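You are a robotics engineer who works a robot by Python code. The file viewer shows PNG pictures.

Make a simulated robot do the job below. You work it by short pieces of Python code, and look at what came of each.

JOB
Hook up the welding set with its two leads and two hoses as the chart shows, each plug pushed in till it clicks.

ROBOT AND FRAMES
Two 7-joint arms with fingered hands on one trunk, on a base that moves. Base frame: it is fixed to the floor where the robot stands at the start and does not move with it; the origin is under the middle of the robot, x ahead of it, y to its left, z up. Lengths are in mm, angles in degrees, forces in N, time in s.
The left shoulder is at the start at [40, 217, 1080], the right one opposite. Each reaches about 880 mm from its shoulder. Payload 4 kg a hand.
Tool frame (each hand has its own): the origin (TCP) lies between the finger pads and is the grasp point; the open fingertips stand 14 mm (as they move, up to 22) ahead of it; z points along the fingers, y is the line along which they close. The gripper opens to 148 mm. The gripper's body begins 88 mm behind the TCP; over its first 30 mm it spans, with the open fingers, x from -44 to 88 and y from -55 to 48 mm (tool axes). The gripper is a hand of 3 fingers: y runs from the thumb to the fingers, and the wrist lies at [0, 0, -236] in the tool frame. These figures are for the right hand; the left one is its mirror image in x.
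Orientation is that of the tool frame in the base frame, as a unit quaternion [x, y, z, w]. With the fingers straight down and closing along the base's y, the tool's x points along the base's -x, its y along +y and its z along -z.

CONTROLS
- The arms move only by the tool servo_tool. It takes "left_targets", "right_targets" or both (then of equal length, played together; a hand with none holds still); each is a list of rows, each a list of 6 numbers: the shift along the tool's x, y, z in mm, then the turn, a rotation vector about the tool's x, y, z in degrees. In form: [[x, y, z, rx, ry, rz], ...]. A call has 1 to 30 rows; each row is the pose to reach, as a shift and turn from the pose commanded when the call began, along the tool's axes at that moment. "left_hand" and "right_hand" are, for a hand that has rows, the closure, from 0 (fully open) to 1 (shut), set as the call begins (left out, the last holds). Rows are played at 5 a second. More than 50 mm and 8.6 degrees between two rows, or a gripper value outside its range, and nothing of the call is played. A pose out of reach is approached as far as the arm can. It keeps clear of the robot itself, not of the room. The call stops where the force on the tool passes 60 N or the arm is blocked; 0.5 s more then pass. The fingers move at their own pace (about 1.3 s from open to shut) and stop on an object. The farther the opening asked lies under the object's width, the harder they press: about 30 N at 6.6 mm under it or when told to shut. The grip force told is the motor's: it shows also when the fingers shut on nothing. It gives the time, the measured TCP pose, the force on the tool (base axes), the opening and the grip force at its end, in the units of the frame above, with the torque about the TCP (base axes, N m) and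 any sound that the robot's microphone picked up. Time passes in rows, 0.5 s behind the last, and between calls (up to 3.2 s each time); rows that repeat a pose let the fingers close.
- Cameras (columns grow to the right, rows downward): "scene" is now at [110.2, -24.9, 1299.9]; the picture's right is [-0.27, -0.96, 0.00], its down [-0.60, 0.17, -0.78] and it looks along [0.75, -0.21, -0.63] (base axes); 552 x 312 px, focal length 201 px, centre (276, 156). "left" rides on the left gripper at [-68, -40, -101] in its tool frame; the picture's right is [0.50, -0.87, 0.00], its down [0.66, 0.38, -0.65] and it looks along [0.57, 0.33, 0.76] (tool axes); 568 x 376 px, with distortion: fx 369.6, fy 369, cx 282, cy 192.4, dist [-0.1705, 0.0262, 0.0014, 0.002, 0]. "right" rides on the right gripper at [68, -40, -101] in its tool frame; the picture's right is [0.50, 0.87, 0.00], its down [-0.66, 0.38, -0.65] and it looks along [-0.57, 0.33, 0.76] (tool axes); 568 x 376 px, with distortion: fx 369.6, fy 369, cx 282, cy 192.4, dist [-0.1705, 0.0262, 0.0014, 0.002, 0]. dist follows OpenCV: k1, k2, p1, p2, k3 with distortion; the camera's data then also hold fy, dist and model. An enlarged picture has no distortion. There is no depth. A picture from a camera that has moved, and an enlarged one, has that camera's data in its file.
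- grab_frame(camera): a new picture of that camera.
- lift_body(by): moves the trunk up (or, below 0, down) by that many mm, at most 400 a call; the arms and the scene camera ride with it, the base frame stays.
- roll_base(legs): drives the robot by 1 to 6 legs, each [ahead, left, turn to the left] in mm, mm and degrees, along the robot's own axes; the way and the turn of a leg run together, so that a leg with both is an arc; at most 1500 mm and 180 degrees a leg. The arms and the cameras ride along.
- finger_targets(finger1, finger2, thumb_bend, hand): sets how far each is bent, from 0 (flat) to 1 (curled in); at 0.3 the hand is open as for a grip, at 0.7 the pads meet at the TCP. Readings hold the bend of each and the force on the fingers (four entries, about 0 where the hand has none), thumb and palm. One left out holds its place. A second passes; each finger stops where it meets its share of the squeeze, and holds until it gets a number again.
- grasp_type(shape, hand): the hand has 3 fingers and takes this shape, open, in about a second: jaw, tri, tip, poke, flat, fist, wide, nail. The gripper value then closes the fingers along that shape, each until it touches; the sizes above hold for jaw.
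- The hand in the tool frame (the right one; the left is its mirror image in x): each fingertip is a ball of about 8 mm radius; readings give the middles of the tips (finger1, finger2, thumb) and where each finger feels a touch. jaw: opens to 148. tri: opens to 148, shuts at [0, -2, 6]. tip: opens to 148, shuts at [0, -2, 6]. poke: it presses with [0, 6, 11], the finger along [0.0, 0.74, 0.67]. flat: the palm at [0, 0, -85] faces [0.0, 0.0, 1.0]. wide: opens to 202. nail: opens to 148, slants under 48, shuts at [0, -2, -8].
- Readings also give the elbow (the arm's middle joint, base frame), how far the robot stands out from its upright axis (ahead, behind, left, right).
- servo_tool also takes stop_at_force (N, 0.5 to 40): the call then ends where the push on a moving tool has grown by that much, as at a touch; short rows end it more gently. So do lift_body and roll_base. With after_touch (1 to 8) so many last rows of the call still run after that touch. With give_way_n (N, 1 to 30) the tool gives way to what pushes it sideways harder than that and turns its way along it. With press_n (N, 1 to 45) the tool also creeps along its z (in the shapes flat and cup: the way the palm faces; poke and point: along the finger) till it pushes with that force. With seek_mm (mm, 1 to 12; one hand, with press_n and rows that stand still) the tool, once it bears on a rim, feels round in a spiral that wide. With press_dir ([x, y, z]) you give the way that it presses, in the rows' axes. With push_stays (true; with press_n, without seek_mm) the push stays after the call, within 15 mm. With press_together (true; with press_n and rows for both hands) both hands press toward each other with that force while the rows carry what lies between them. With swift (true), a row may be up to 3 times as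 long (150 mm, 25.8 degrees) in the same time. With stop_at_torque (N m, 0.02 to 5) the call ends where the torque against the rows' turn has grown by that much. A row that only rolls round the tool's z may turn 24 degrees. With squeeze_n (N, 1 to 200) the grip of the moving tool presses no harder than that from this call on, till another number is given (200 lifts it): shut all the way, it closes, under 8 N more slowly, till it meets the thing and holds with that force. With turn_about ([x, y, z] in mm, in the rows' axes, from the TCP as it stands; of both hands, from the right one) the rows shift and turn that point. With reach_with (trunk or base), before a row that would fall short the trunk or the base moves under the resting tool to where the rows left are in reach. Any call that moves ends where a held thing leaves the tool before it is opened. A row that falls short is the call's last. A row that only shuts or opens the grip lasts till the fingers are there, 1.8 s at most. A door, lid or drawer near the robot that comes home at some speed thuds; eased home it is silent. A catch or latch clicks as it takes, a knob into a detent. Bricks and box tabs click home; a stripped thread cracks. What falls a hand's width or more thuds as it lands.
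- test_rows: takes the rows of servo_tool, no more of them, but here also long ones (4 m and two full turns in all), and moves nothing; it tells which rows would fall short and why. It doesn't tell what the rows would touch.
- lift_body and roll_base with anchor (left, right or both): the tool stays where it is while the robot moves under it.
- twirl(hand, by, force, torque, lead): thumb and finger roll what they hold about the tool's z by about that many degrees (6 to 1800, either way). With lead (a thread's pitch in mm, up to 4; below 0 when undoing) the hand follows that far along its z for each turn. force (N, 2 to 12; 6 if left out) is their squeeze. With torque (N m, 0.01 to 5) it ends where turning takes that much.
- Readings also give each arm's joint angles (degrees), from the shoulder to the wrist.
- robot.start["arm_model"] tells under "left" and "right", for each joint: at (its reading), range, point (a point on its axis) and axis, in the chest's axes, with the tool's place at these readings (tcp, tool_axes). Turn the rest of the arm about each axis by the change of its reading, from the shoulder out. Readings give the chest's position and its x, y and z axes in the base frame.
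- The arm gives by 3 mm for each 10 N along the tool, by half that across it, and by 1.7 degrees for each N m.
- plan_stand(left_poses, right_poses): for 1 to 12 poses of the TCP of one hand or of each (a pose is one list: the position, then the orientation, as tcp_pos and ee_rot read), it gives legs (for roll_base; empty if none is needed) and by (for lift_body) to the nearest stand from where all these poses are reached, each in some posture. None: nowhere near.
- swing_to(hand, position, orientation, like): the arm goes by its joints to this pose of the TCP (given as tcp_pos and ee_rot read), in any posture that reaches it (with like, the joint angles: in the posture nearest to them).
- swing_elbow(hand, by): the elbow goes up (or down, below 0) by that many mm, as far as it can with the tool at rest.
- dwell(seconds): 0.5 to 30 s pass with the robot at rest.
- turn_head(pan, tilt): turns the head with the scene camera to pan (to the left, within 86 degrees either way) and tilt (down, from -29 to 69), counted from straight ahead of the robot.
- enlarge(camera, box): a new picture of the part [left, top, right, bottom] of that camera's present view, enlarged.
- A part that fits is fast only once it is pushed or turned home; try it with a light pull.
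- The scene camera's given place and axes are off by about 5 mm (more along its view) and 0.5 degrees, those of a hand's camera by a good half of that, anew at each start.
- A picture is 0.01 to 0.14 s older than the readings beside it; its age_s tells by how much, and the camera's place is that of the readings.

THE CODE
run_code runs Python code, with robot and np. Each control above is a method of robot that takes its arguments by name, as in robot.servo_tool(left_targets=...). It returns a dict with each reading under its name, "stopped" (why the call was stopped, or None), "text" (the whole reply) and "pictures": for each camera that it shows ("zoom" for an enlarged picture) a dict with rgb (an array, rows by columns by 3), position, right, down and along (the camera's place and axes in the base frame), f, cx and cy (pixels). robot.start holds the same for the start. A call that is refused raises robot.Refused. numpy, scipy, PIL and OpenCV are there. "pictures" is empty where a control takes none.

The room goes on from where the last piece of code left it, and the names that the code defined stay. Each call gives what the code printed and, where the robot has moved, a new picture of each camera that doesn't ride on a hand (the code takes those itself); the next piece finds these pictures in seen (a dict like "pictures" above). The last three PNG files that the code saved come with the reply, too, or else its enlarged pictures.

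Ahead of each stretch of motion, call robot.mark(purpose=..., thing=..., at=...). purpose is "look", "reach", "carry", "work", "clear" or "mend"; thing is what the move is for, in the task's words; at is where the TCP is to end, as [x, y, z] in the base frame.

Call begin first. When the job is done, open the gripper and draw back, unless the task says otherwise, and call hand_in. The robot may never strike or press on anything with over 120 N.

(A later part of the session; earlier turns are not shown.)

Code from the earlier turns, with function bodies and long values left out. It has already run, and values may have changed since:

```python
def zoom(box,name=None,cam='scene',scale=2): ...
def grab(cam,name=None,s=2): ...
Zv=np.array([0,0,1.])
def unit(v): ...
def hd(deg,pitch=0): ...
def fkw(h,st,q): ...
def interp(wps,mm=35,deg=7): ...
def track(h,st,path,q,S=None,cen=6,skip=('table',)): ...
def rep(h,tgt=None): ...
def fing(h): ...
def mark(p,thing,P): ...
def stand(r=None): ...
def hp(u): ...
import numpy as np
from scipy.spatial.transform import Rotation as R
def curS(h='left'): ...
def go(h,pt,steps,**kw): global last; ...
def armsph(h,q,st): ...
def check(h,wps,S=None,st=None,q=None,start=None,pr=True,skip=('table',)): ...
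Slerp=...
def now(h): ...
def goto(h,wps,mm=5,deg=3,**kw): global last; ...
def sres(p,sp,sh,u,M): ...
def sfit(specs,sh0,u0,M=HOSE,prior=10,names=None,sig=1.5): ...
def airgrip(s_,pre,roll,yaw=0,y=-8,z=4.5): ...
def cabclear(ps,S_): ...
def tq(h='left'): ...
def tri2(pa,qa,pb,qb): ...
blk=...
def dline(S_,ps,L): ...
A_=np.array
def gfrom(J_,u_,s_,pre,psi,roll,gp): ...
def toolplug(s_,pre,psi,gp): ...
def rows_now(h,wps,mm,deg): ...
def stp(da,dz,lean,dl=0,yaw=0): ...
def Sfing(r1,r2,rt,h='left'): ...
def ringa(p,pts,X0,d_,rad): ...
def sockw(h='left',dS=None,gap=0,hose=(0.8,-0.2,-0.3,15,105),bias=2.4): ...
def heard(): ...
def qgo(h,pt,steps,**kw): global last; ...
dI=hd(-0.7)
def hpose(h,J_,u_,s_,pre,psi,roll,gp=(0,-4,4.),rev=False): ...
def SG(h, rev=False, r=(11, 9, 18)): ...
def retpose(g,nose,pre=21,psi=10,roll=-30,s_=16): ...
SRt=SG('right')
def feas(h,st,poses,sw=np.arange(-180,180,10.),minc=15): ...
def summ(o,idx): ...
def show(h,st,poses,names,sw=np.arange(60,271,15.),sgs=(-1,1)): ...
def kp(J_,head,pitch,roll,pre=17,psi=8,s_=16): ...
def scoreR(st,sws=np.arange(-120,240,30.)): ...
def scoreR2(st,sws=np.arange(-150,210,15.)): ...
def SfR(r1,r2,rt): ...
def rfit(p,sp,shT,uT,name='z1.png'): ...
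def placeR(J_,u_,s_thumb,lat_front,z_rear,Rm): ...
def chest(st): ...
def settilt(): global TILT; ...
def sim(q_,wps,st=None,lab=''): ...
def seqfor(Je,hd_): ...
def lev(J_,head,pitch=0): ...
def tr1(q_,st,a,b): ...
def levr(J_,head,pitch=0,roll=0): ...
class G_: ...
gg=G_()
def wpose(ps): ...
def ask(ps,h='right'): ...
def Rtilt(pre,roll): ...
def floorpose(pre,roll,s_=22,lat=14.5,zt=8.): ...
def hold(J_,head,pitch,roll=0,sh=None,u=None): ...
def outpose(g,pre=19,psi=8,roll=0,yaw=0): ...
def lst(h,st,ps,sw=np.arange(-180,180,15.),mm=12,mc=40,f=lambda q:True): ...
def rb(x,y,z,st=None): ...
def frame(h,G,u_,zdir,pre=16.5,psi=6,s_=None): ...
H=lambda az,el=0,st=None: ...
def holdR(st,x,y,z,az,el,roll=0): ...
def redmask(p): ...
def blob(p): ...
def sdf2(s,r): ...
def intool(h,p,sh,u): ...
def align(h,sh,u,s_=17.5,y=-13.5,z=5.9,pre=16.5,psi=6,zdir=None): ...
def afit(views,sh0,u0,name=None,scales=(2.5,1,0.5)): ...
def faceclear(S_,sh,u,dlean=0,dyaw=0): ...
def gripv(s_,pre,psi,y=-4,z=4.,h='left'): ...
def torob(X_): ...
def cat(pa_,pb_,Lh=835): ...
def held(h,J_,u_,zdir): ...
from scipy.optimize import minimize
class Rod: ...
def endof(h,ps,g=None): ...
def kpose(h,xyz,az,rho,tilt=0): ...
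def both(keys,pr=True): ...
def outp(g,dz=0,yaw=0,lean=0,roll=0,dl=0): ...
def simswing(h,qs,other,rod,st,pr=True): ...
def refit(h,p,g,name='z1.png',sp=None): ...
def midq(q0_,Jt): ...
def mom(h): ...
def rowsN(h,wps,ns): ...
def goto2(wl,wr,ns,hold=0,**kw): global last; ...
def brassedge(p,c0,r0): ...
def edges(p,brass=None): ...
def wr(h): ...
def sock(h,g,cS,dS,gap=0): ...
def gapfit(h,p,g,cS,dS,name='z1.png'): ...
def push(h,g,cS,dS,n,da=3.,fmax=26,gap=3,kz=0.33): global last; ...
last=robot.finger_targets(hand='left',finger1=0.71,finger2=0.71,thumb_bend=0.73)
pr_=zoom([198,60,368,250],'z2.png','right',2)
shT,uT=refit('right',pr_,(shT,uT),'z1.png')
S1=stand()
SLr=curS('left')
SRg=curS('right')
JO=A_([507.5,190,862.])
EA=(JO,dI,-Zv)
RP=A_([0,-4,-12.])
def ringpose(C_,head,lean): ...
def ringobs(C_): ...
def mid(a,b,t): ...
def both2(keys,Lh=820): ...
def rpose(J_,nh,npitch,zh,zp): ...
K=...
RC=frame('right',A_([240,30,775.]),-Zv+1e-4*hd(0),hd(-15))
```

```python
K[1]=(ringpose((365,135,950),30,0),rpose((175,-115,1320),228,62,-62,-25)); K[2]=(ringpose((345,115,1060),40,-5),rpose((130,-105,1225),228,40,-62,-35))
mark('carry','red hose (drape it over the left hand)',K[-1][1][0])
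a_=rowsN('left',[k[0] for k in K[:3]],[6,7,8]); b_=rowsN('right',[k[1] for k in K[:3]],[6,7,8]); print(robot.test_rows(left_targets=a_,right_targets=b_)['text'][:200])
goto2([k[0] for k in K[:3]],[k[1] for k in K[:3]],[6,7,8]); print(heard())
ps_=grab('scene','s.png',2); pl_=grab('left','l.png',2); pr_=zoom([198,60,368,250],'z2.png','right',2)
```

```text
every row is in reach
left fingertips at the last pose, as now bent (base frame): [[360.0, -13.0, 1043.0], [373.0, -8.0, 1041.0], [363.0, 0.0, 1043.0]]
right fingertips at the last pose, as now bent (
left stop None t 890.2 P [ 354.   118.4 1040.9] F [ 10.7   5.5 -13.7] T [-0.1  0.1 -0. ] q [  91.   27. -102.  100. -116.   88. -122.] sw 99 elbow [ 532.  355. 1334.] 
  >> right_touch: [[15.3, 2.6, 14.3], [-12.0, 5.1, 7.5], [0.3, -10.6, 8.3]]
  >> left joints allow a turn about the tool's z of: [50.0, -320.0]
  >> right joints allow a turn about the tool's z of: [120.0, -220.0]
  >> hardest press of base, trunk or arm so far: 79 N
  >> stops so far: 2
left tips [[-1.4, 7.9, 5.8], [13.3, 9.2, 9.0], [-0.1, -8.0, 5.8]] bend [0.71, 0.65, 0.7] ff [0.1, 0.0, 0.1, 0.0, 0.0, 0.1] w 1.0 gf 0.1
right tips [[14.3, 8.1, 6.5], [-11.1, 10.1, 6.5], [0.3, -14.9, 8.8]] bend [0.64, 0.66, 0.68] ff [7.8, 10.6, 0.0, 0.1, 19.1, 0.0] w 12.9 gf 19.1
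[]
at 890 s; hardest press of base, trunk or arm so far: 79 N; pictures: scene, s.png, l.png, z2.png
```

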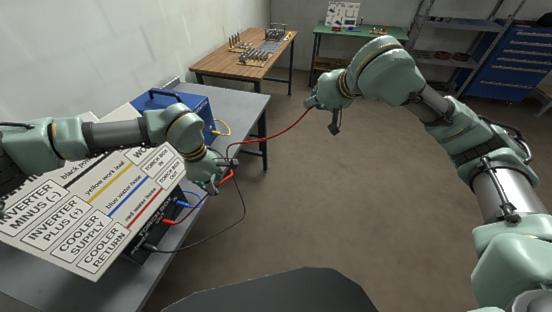

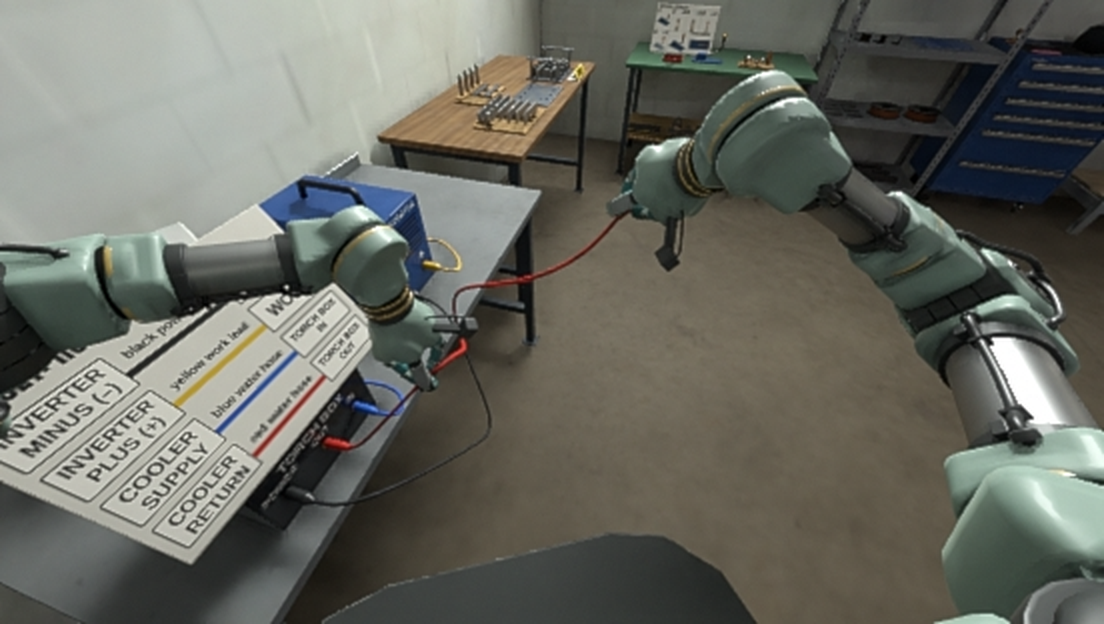

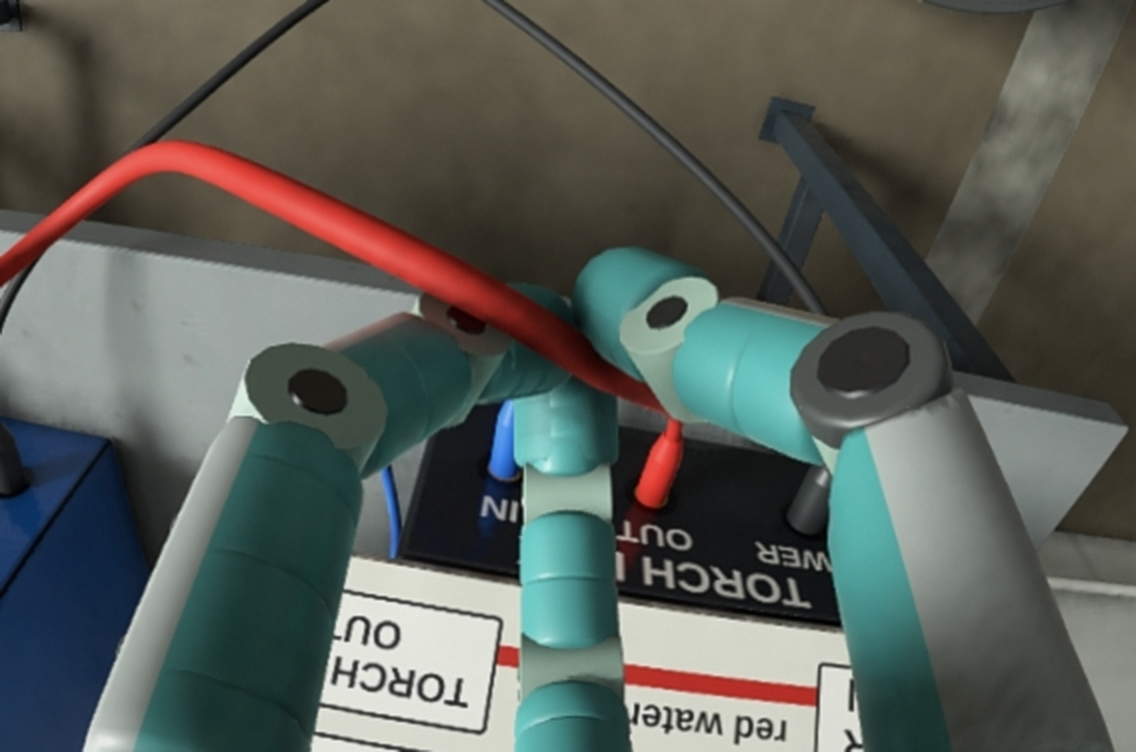

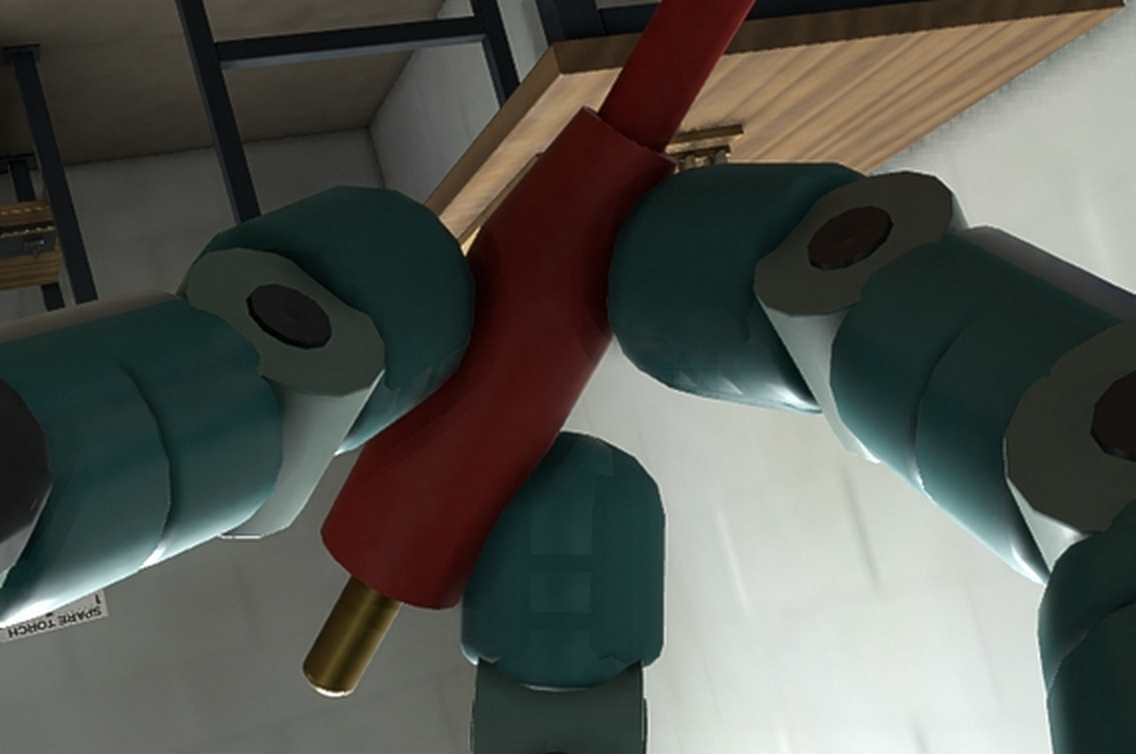

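```python
P0,R0=now('left'); dd=unit(JO-P0); mark('mend','red hose (take the pull off)',P0+30*dd)
go('left',np.zeros(3),[(dd*k,0*Zv) for k in (12,24,32,32,32)]); print(heard())
pl_=grab('left','l.png',2); pa=zoom([290,200,380,260],'z.png','left',2); pb=zoom([150,206,198,233],'z2.png','scene',2)
```

```text
left stop None t 892.2 P [ 368.   120.6 1026. ] F [ 0.6 -0.1 -0.5] T [ 0.  -0.   0.1] q [  90.   29. -102.   99. -117.   86. -124.] sw 99 elbow [ 538.  364. 1323.] 
  >> left_mean force: [0.43, 0.14, -1.19]
  >> right_mean force: [0.1, -0.06, -0.02]
  >> right_touch: [[15.0, 3.3, 13.8], [-12.2, 5.0, 8.1], [0.0, -10.6, 9.4]]
  >> left joints allow a turn about the tool's z of: [50.0, -330.0]
  >> hardest press of base, trunk or arm so far: 79 N
  >> stops so far: 2
left tips [[-1.4, 7.9, 5.8], [12.1, 8.6, 8.0], [0.3, -8.3, 4.5]] bend [0.71, 0.66, 0.69] ff [0.0, 0.0, 0.1, 0.1, 0.1, 0.0] w 0.7 gf 0.1
[]
at 892 s; hardest press of base, trunk or arm so far: 79 N; pictures: scene, l.png, z.png, z2.png
```

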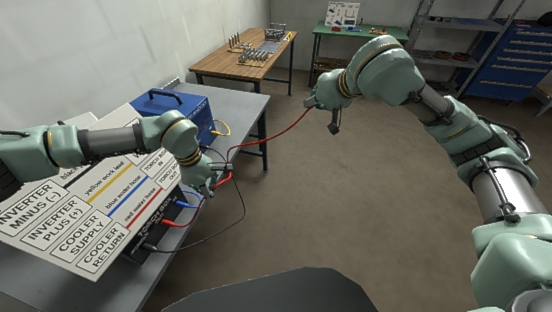

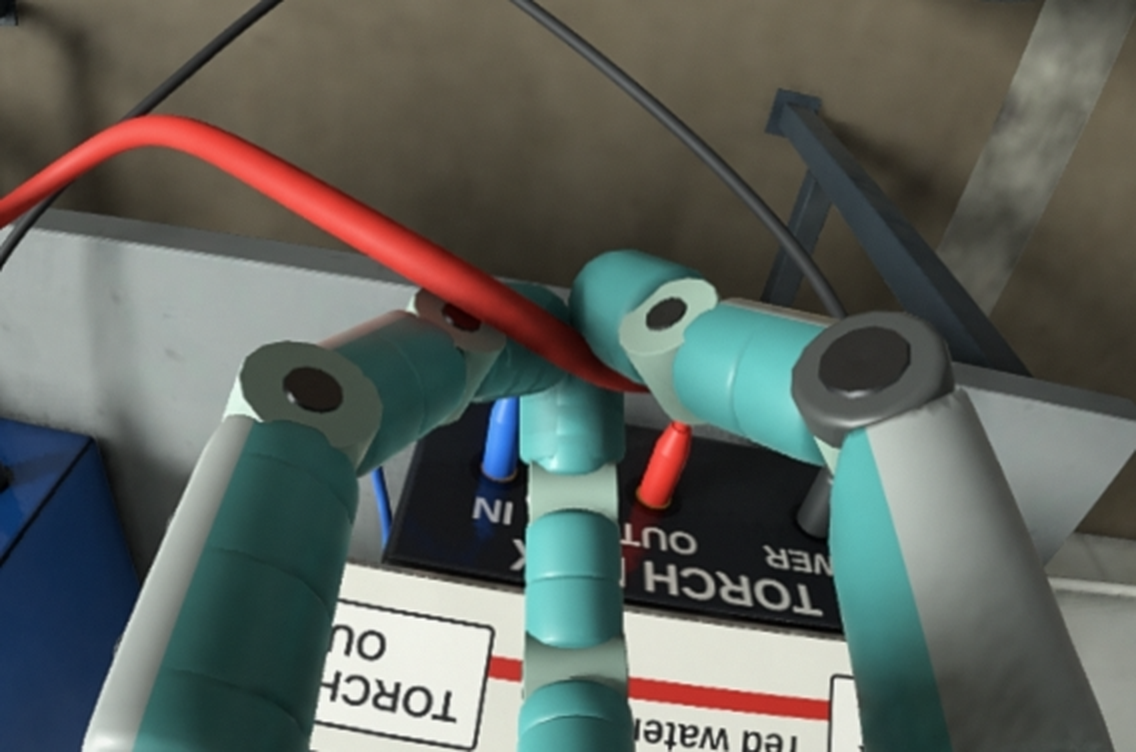

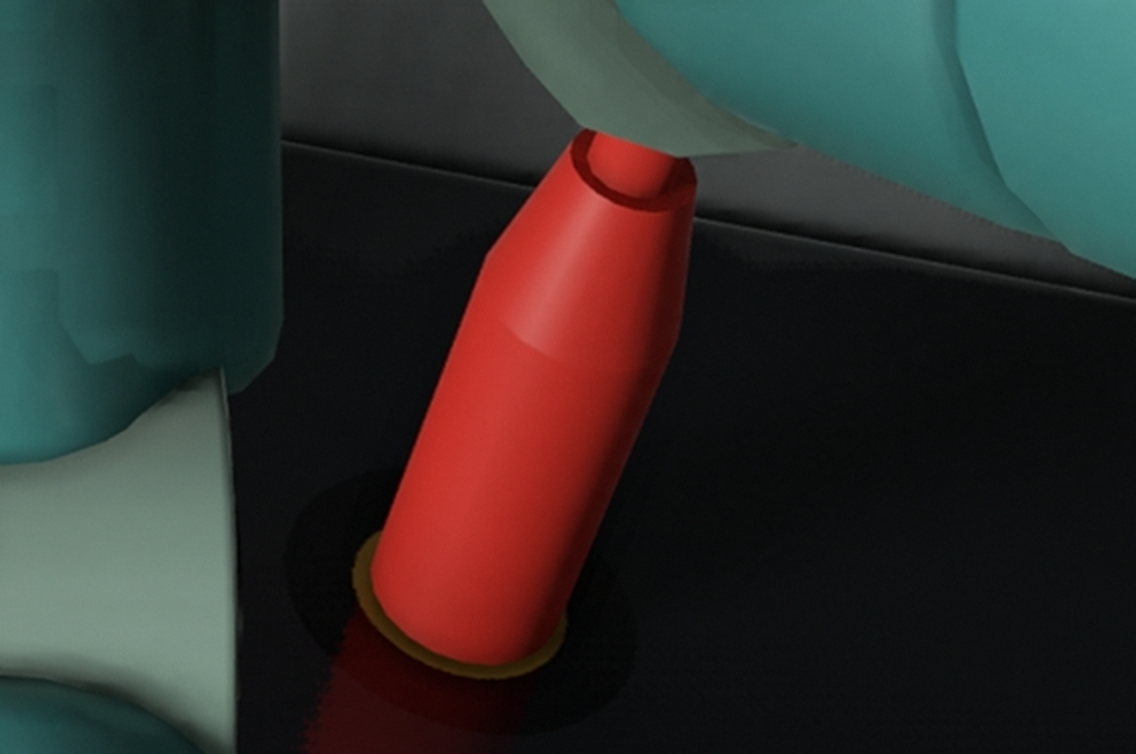

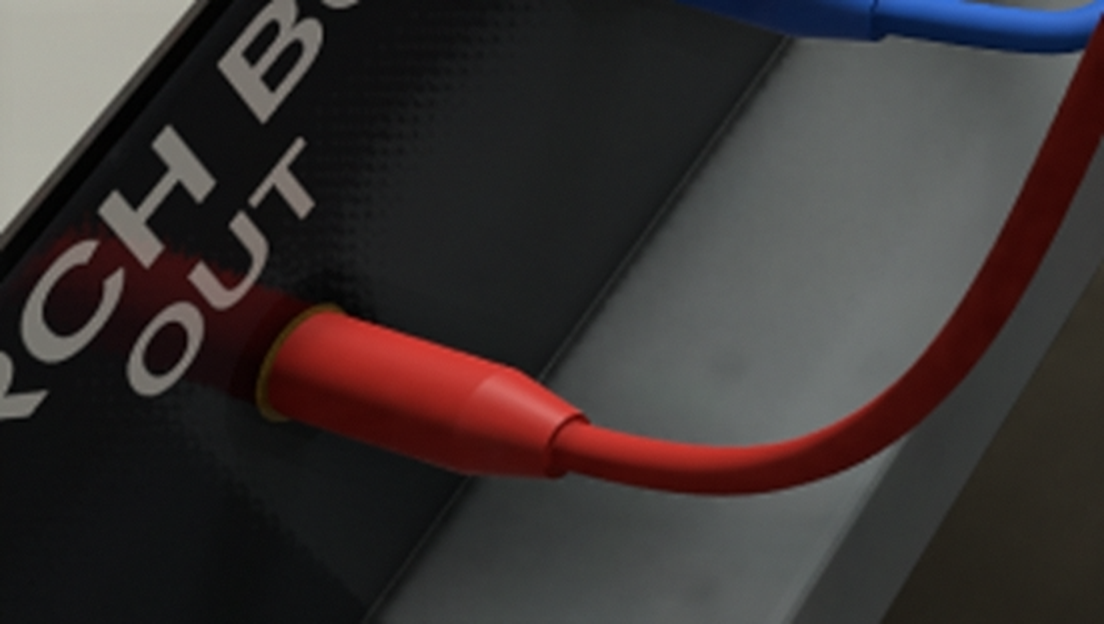

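```python
settilt(); S1=stand(); S2=S1; psL=now('left'); ql=np.array(last['left_joint angles']); qr=np.array(last['right_joint angles']); SLr=curS('left')
for k in range(0,401,50):
    st=S1[:3]+(S1[3]-k,); o=track('left',st,[psL]*4,ql,S=SLr,skip=(),cen=0); ql=o['q'][-1]
    a1,_=armsph('left',ql,st); a2,_=armsph('right',qr,st); pr=fkw('right',st,qr)
    c1=np.vstack([a1,np.c_[psL[0]+SLr[:,:3]@psL[1].T,SLr[:,3]]]); c2=np.vstack([a2,np.c_[pr[0]+SRg[:,:3]@pr[1].T,SRg[:,3]]])
    print(k,ql.round(0),o['marg'],o['err'],o['arm'][:2],'arms',int((np.linalg.norm(c1[3:,None,:3]-c2[None,3:,:3],axis=2)-c1[3:,None,3]-c2[None,3:,3]).min()))
# where would the free plug hang?
def hang(C_,t0,Lh,EI=12000.,w=0.0006,Wp=0.35,N=20):
    l=Lh/N
    def f(x):
        T=x.reshape(N,3); T=T/np.linalg.norm(T,axis=1,keepdims=True); F=np.vstack([t0,T]); c=(F[:-1]*F[1:]).sum(1); k=np.full(N,EI/l); k[0]*=2
        return (k*2*(1-c)/(1+c)).sum()+(w*l*l*(N-np.arange(N)-.5)+Wp*l)@T[:,2]+Wp*25*T[-1,2]
    T=minimize(f,np.array([unit(t0*(1-i/N)**3-Zv*i/N) for i in range(N)]).ravel(),method='L-BFGS-B').x.reshape(N,3); T/=np.linalg.norm(T,axis=1,keepdims=True); return np.vstack([C_,C_+l*np.cumsum(T,0)])
C_=psL[0]+psL[1]@A_([0,-4,-3.]); print(C_,hang(C_,hd(225,10),590)[::4].round(0))
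```

```text
0 [  90.   29. -102.   98. -116.   86. -125.] 45 0.1 (144.8, 'board') arms 232
50 [  95.   29. -101.   99. -113.   90. -126.] 45 0.0 (132.9, 'board') arms 213
100 [ 100.   29. -100.   99. -109.   95. -129.] 43 0.0 (124.4, 'board') arms 202
150 [ 105.   29.  -98.   97. -106.   99. -132.] 40 0.0 (118.8, 'board') arms 201
200 [ 111.   28.  -98.   94. -103.  104. -136.] 36 0.0 (115.7, 'board') arms 204
250 [ 116.   27.  -97.   90. -101.  109. -141.] 31 0.0 (115.6, 'board') arms 216
300 [ 121.   25.  -98.   84.  -99.  115. -147.] 25 0.0 (118.9, 'board') arms 229
350 [ 127.   22. -100.   76.  -97.  121. -155.] 17 0.1 (126.4, 'board') arms 240
400 [ 132.   18. -103.   67.  -97.  128. -165.] 7 0.1 (139.2, 'board') arms 259
[ 365.6  122.1 1029.4] [[ 366.  122. 1029.]
 [ 290.   47.  989.]
 [ 247.    4.  889.]
 [ 226.  -18.  775.]
 [ 215.  -29.  658.]
 [ 207.  -36.  541.]]
at 892 s; hardest press of base, trunk or arm so far: 79 N; pictures: none, as the robot has not moved
```

```python
mark('carry','red hose plug (let it hang from the left hand)',(200,-36,580))
last=robot.lift_body(by=-330,anchor='left'); rep('left'); fing('left'); fing('right'); print(heard()); settilt(); S1=stand(); S2=S1; print(S1,now('right')[0])
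ps_=grab('scene','s.png',2); pl_=grab('left','l.png',2); pr_=zoom([198,60,368,250],'z2.png','right',2)
```

```text
left stop None t 897.7 P [ 368.3  122.8 1025.8] F [ 0.3  0.2 -0.4] T [-0.   0.   0.1] q [ 124.   24.  -97.   81.  -99.  119. -150.] sw 102 elbow [ 494.  388. 1192.] 
  >> right_touch: [[15.1, 2.1, 14.3], [-12.3, 4.7, 8.4], [0.0, -11.4, 8.9]]
  >> hardest press of base, trunk or arm so far: 79 N
  >> stops so far: 2
left tips [[-1.4, 7.9, 5.8], [12.1, 8.6, 8.0], [0.3, -8.3, 4.5]] bend [0.71, 0.66, 0.69] ff [0.1, 0.1, 0.1, 0.0, 0.1, 0.0] w 0.8 gf 0.0
right tips [[14.3, 8.1, 6.5], [-11.4, 9.2, 7.3], [0.3, -14.9, 8.8]] bend [0.64, 0.66, 0.68] ff [8.1, 10.3, 0.0, 0.0, 19.2, 0.1] w 12.9 gf 19.0
[]
(np.float64(36.159586390219545), np.float64(512.7222907703124), np.float64(-61.5939390027835), np.float64(1004.3)) [ 110.9 -108.   921.9]
at 899 s; hardest press of base, trunk or arm so far: 79 N; pictures: scene, s.png, l.png, z2.png
```

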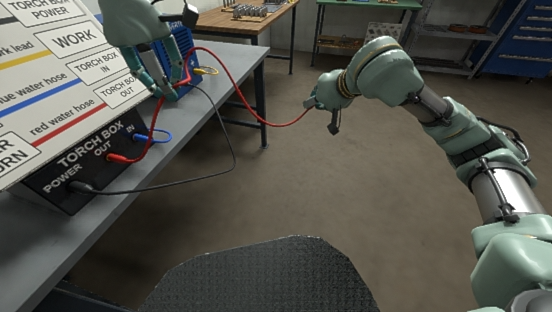

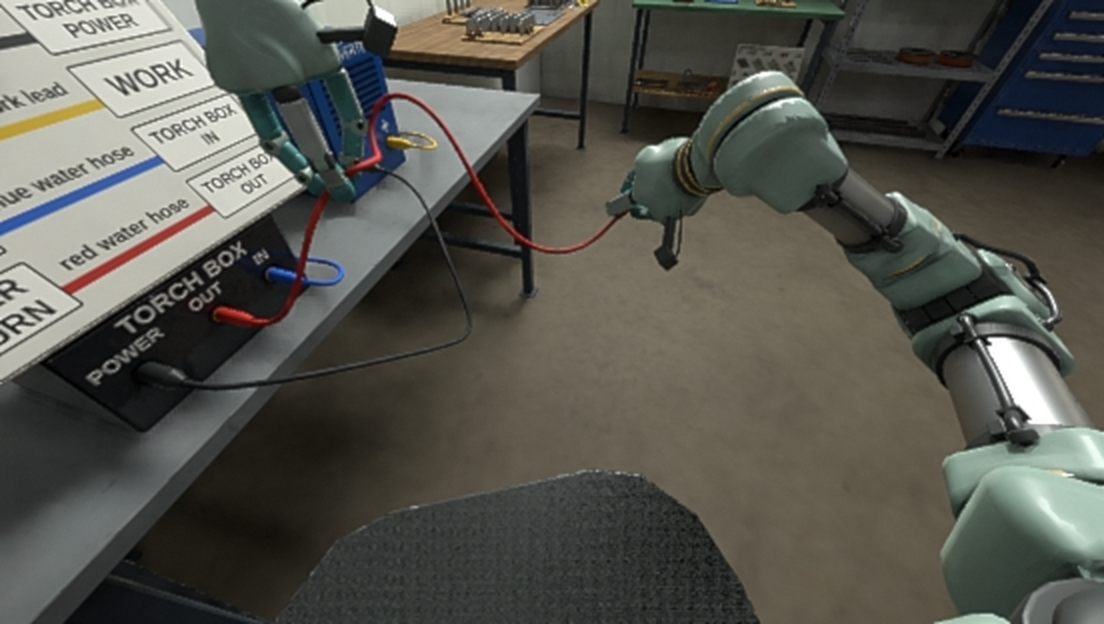

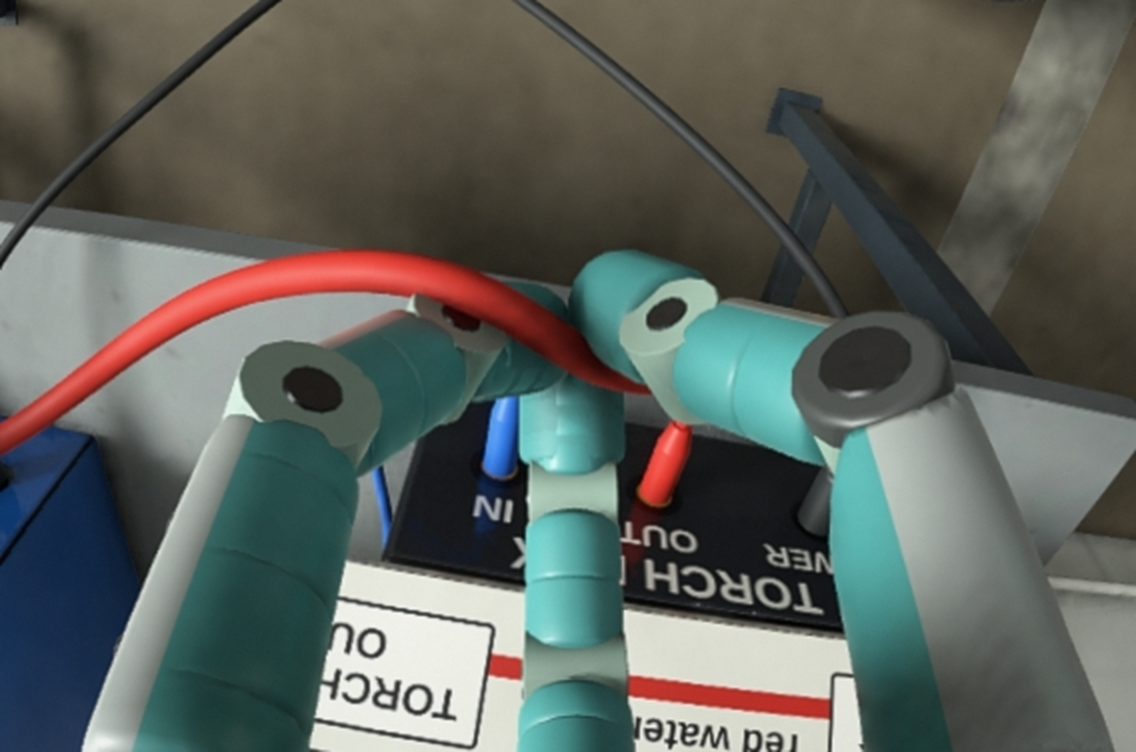

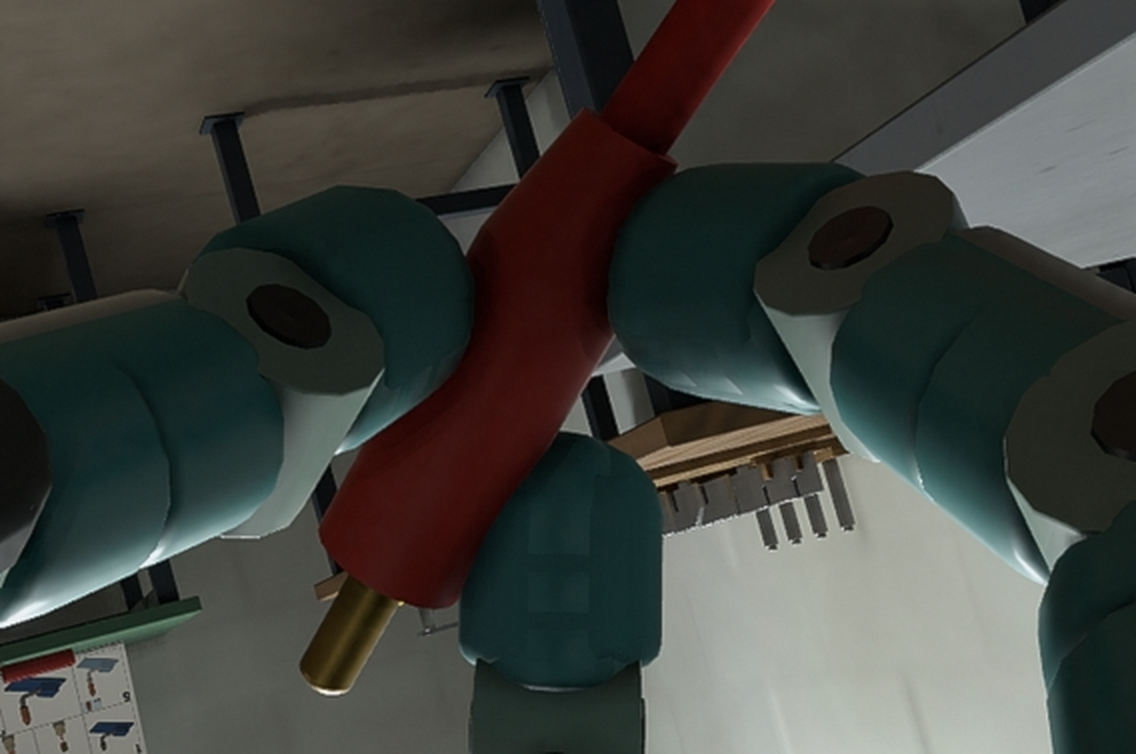

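```python
wr_=[rpose((135,-100,760),228,5,-55,-40),rpose((205,-70,615),225,-40,-42,-33)]
o=check('right',wr_,S=SRg,skip=()); print([dline(SRg,x,blk) for x in wr_], np.linalg.norm(A_([205,-70,615])-C_))
if o['ok']: goto('right',wr_,mm=16,deg=5); print(heard())
ps_=grab('scene','s.png',2); pl_=grab('left','l.png',2); pr_=grab('right','r.png',2); mom('right')
```

```text
check {'err': 0.0, 'arm': (501.4, 'table', 12, 18), 'hand': (328.4, 'table', 0, 19), 'marg': 23} [ 16.  23. -15.  75. 120. -48. -28.] sw 36
[(np.float64(259.3), 2), (np.float64(227.6), 1)] 484.22890810616474
right stop None t 907.7 P [183.2 -77.2 605.2] F [ 0.4 -0.6  0.2] T [ 0. -0.  0.] q [ 15.  23. -15.  78. 118. -46. -26.] sw 36 elbow [-203.  209.  682.] 
  >> right_touch: [[16.3, 3.2, 14.9], [-11.9, 3.6, 8.4], [-1.0, -11.3, 9.1]]
  >> right joints allow a turn about the tool's z of: [230.0, -150.0]
  >> hardest press of base, trunk or arm so far: 79 N
  >> stops so far: 2
right tips [[16.2, 7.9, 7.5], [-11.8, 8.9, 6.8], [0.3, -14.9, 8.8]] bend [0.64, 0.66, 0.68] ff [7.7, 10.5, 0.0, 0.0, 18.4, 0.0] w 12.9 gf 18.5
[]
right F [ 0.4 -0.6  0.2] M tool [-3. 41. 40.]
at 908 s; hardest press of base, trunk or arm so far: 79 N; pictures: scene, s.png, l.png, r.png
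```

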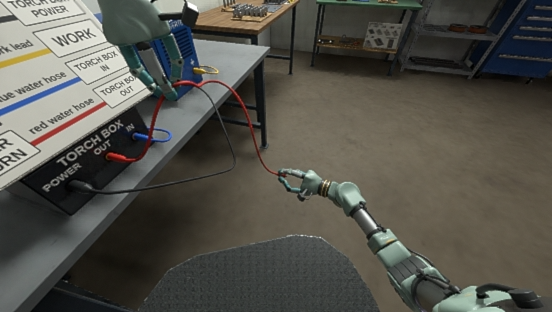

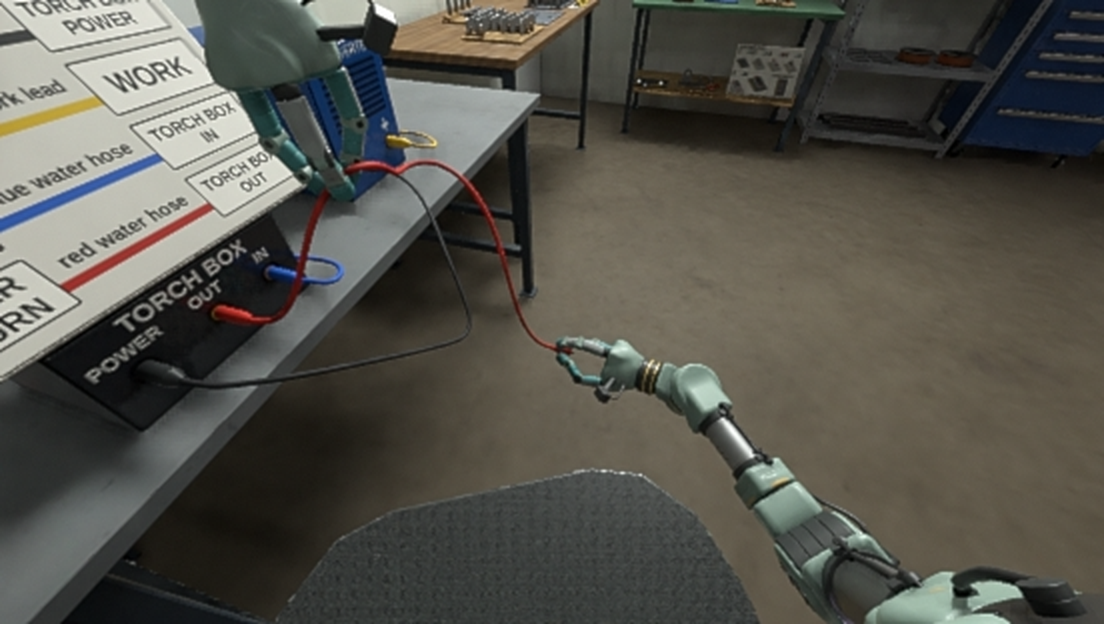

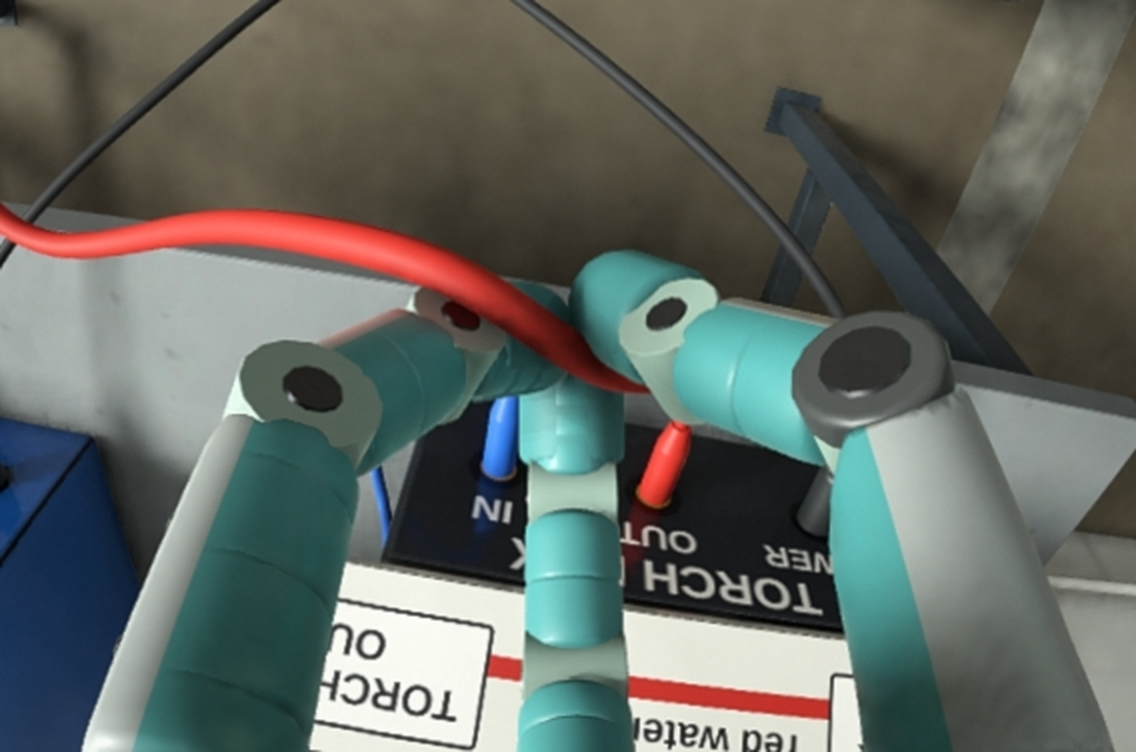

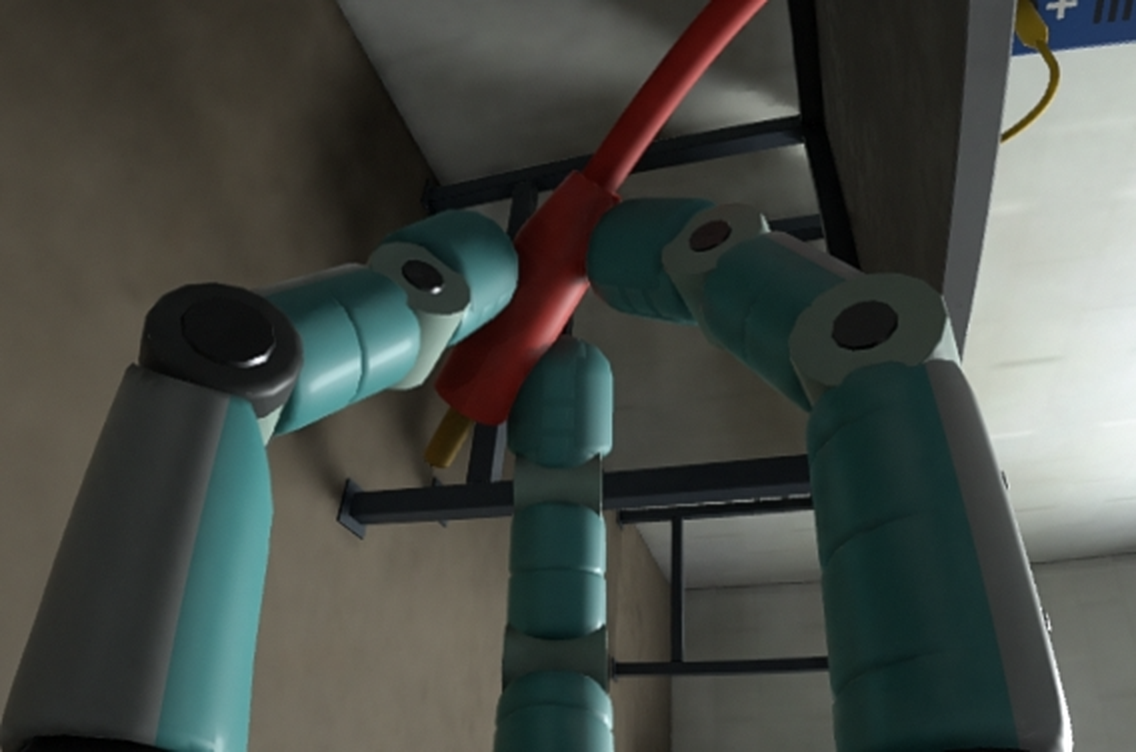

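```python
P0,R0=now('right'); w=[(P0-50*R0[:,2]-15*Zv,R0),(P0-130*R0[:,2]-10*Zv,R0)]
mark('clear','red hose plug (hanging)',w[-1][0])
last=robot.finger_targets(hand='right',finger1=0.66,finger2=0.68,thumb_bend=0.5); fing('right'); print(heard())
o=check('right',w,S=SRt,skip=())
if o['ok']: goto('right',w,mm=15,deg=5); print(heard())
ps_=grab('scene','s.png',2); pl_=grab('left','l.png',2); pr_=grab('right','r.png',2); mom('left')
```

```text
right tips [[13.3, 7.8, 5.4], [-9.5, 5.0, 6.1], [0.3, -44.8, 6.4]] bend [0.66, 0.68, 0.5] ff [0.1, 0.1, 0.0, 0.0, 0.1, 0.0] w 39.3 gf 0.0
[]
check {'err': 0.3, 'arm': (512.8, 'table', 12, 0), 'hand': (341.9, 'table', 0, 0), 'marg': 33} [  1.  34.  -5.  87. 131. -53. -28.] sw 50
right stop None t 911.6 P [ 58.7 -47.9 613.4] F [-0.8  0.9 -0.2] T [-0.  0. -0.] q [  0.  34.  -4.  88. 130. -53. -28.] sw 50 elbow [-295.  254.  697.] 
  >> right joints allow a turn about the tool's z of: [230.0, -170.0]
  >> hardest press of base, trunk or arm so far: 79 N
  >> stops so far: 2
right tips [[13.3, 7.8, 5.4], [-10.1, 5.5, 5.9], [0.3, -44.8, 6.4]] bend [0.66, 0.68, 0.5] ff [0.0, 0.1, 0.1, 0.1, 0.0, 0.0] w 39.0 gf 0.0
[]
left F [ 0.1 -0.6 -1.4] M tool [ 22.  20. -32.]
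at 913 s; hardest press of base, trunk or arm so far: 79 N; pictures: scene, s.png, l.png, r.png
```

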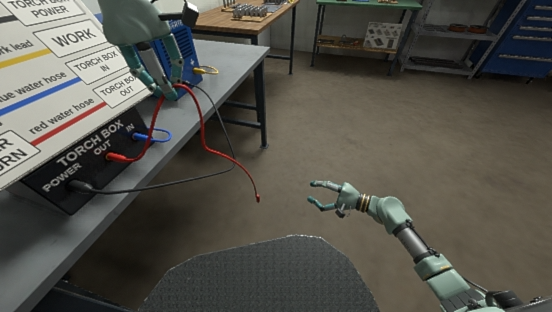

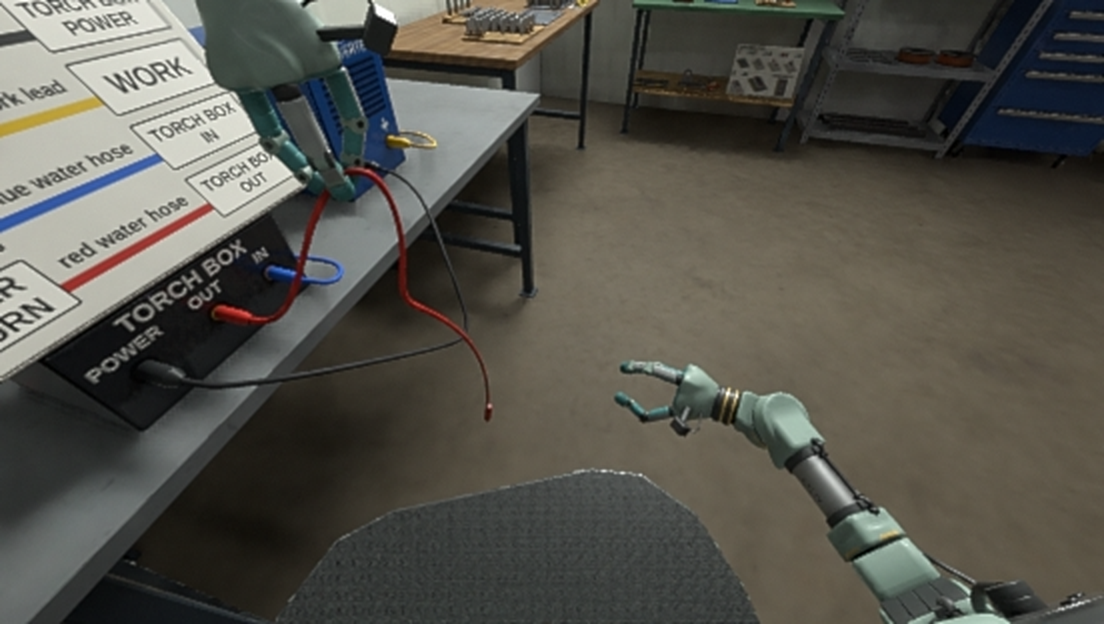

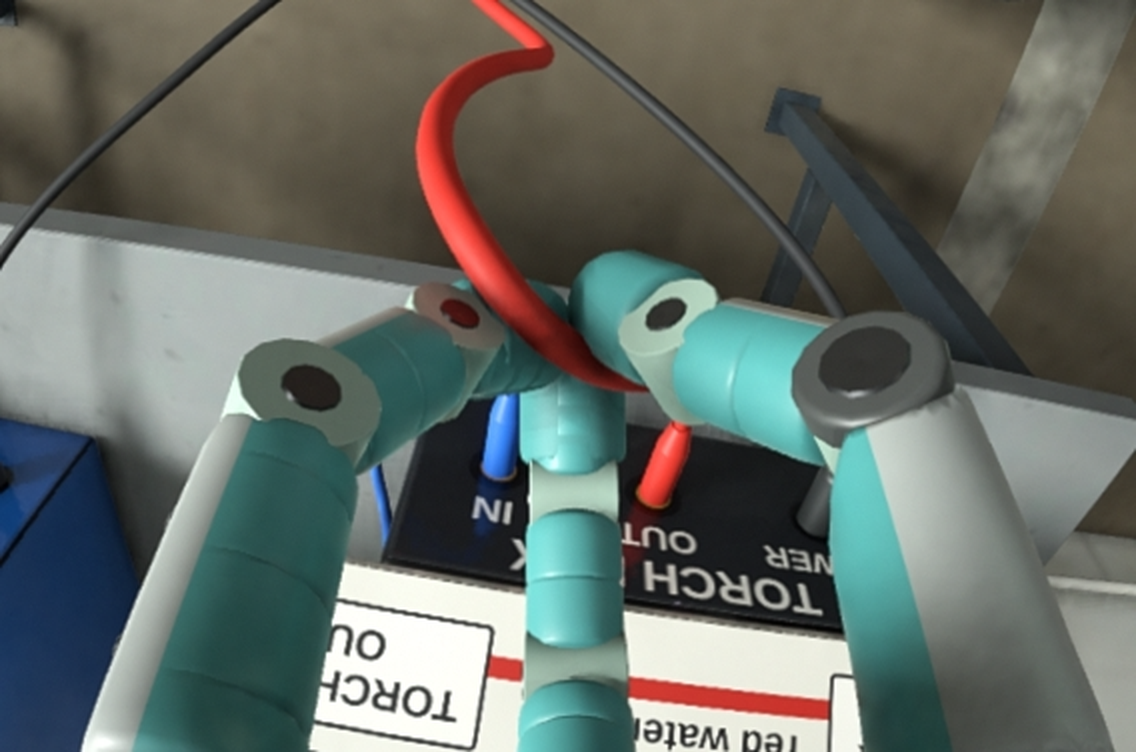

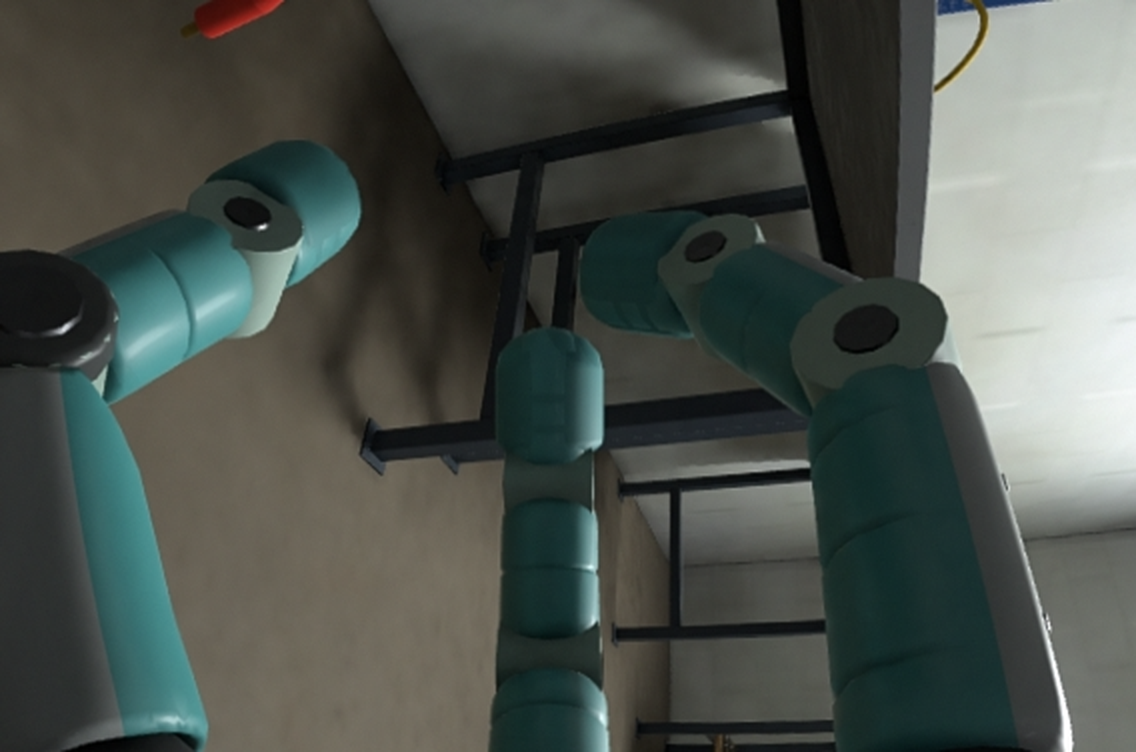

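```python
last=robot.dwell(seconds=1.0)
pb=zoom([226,192,268,216],'z2.png','scene',2); pa=zoom([70,0,190,79],'z.png','right',2); ps_=grab('scene','s.png',2)
```

```text
at 918 s; hardest press of base, trunk or arm so far: 79 N; pictures: scene, z2.png, z.png, s.png
```

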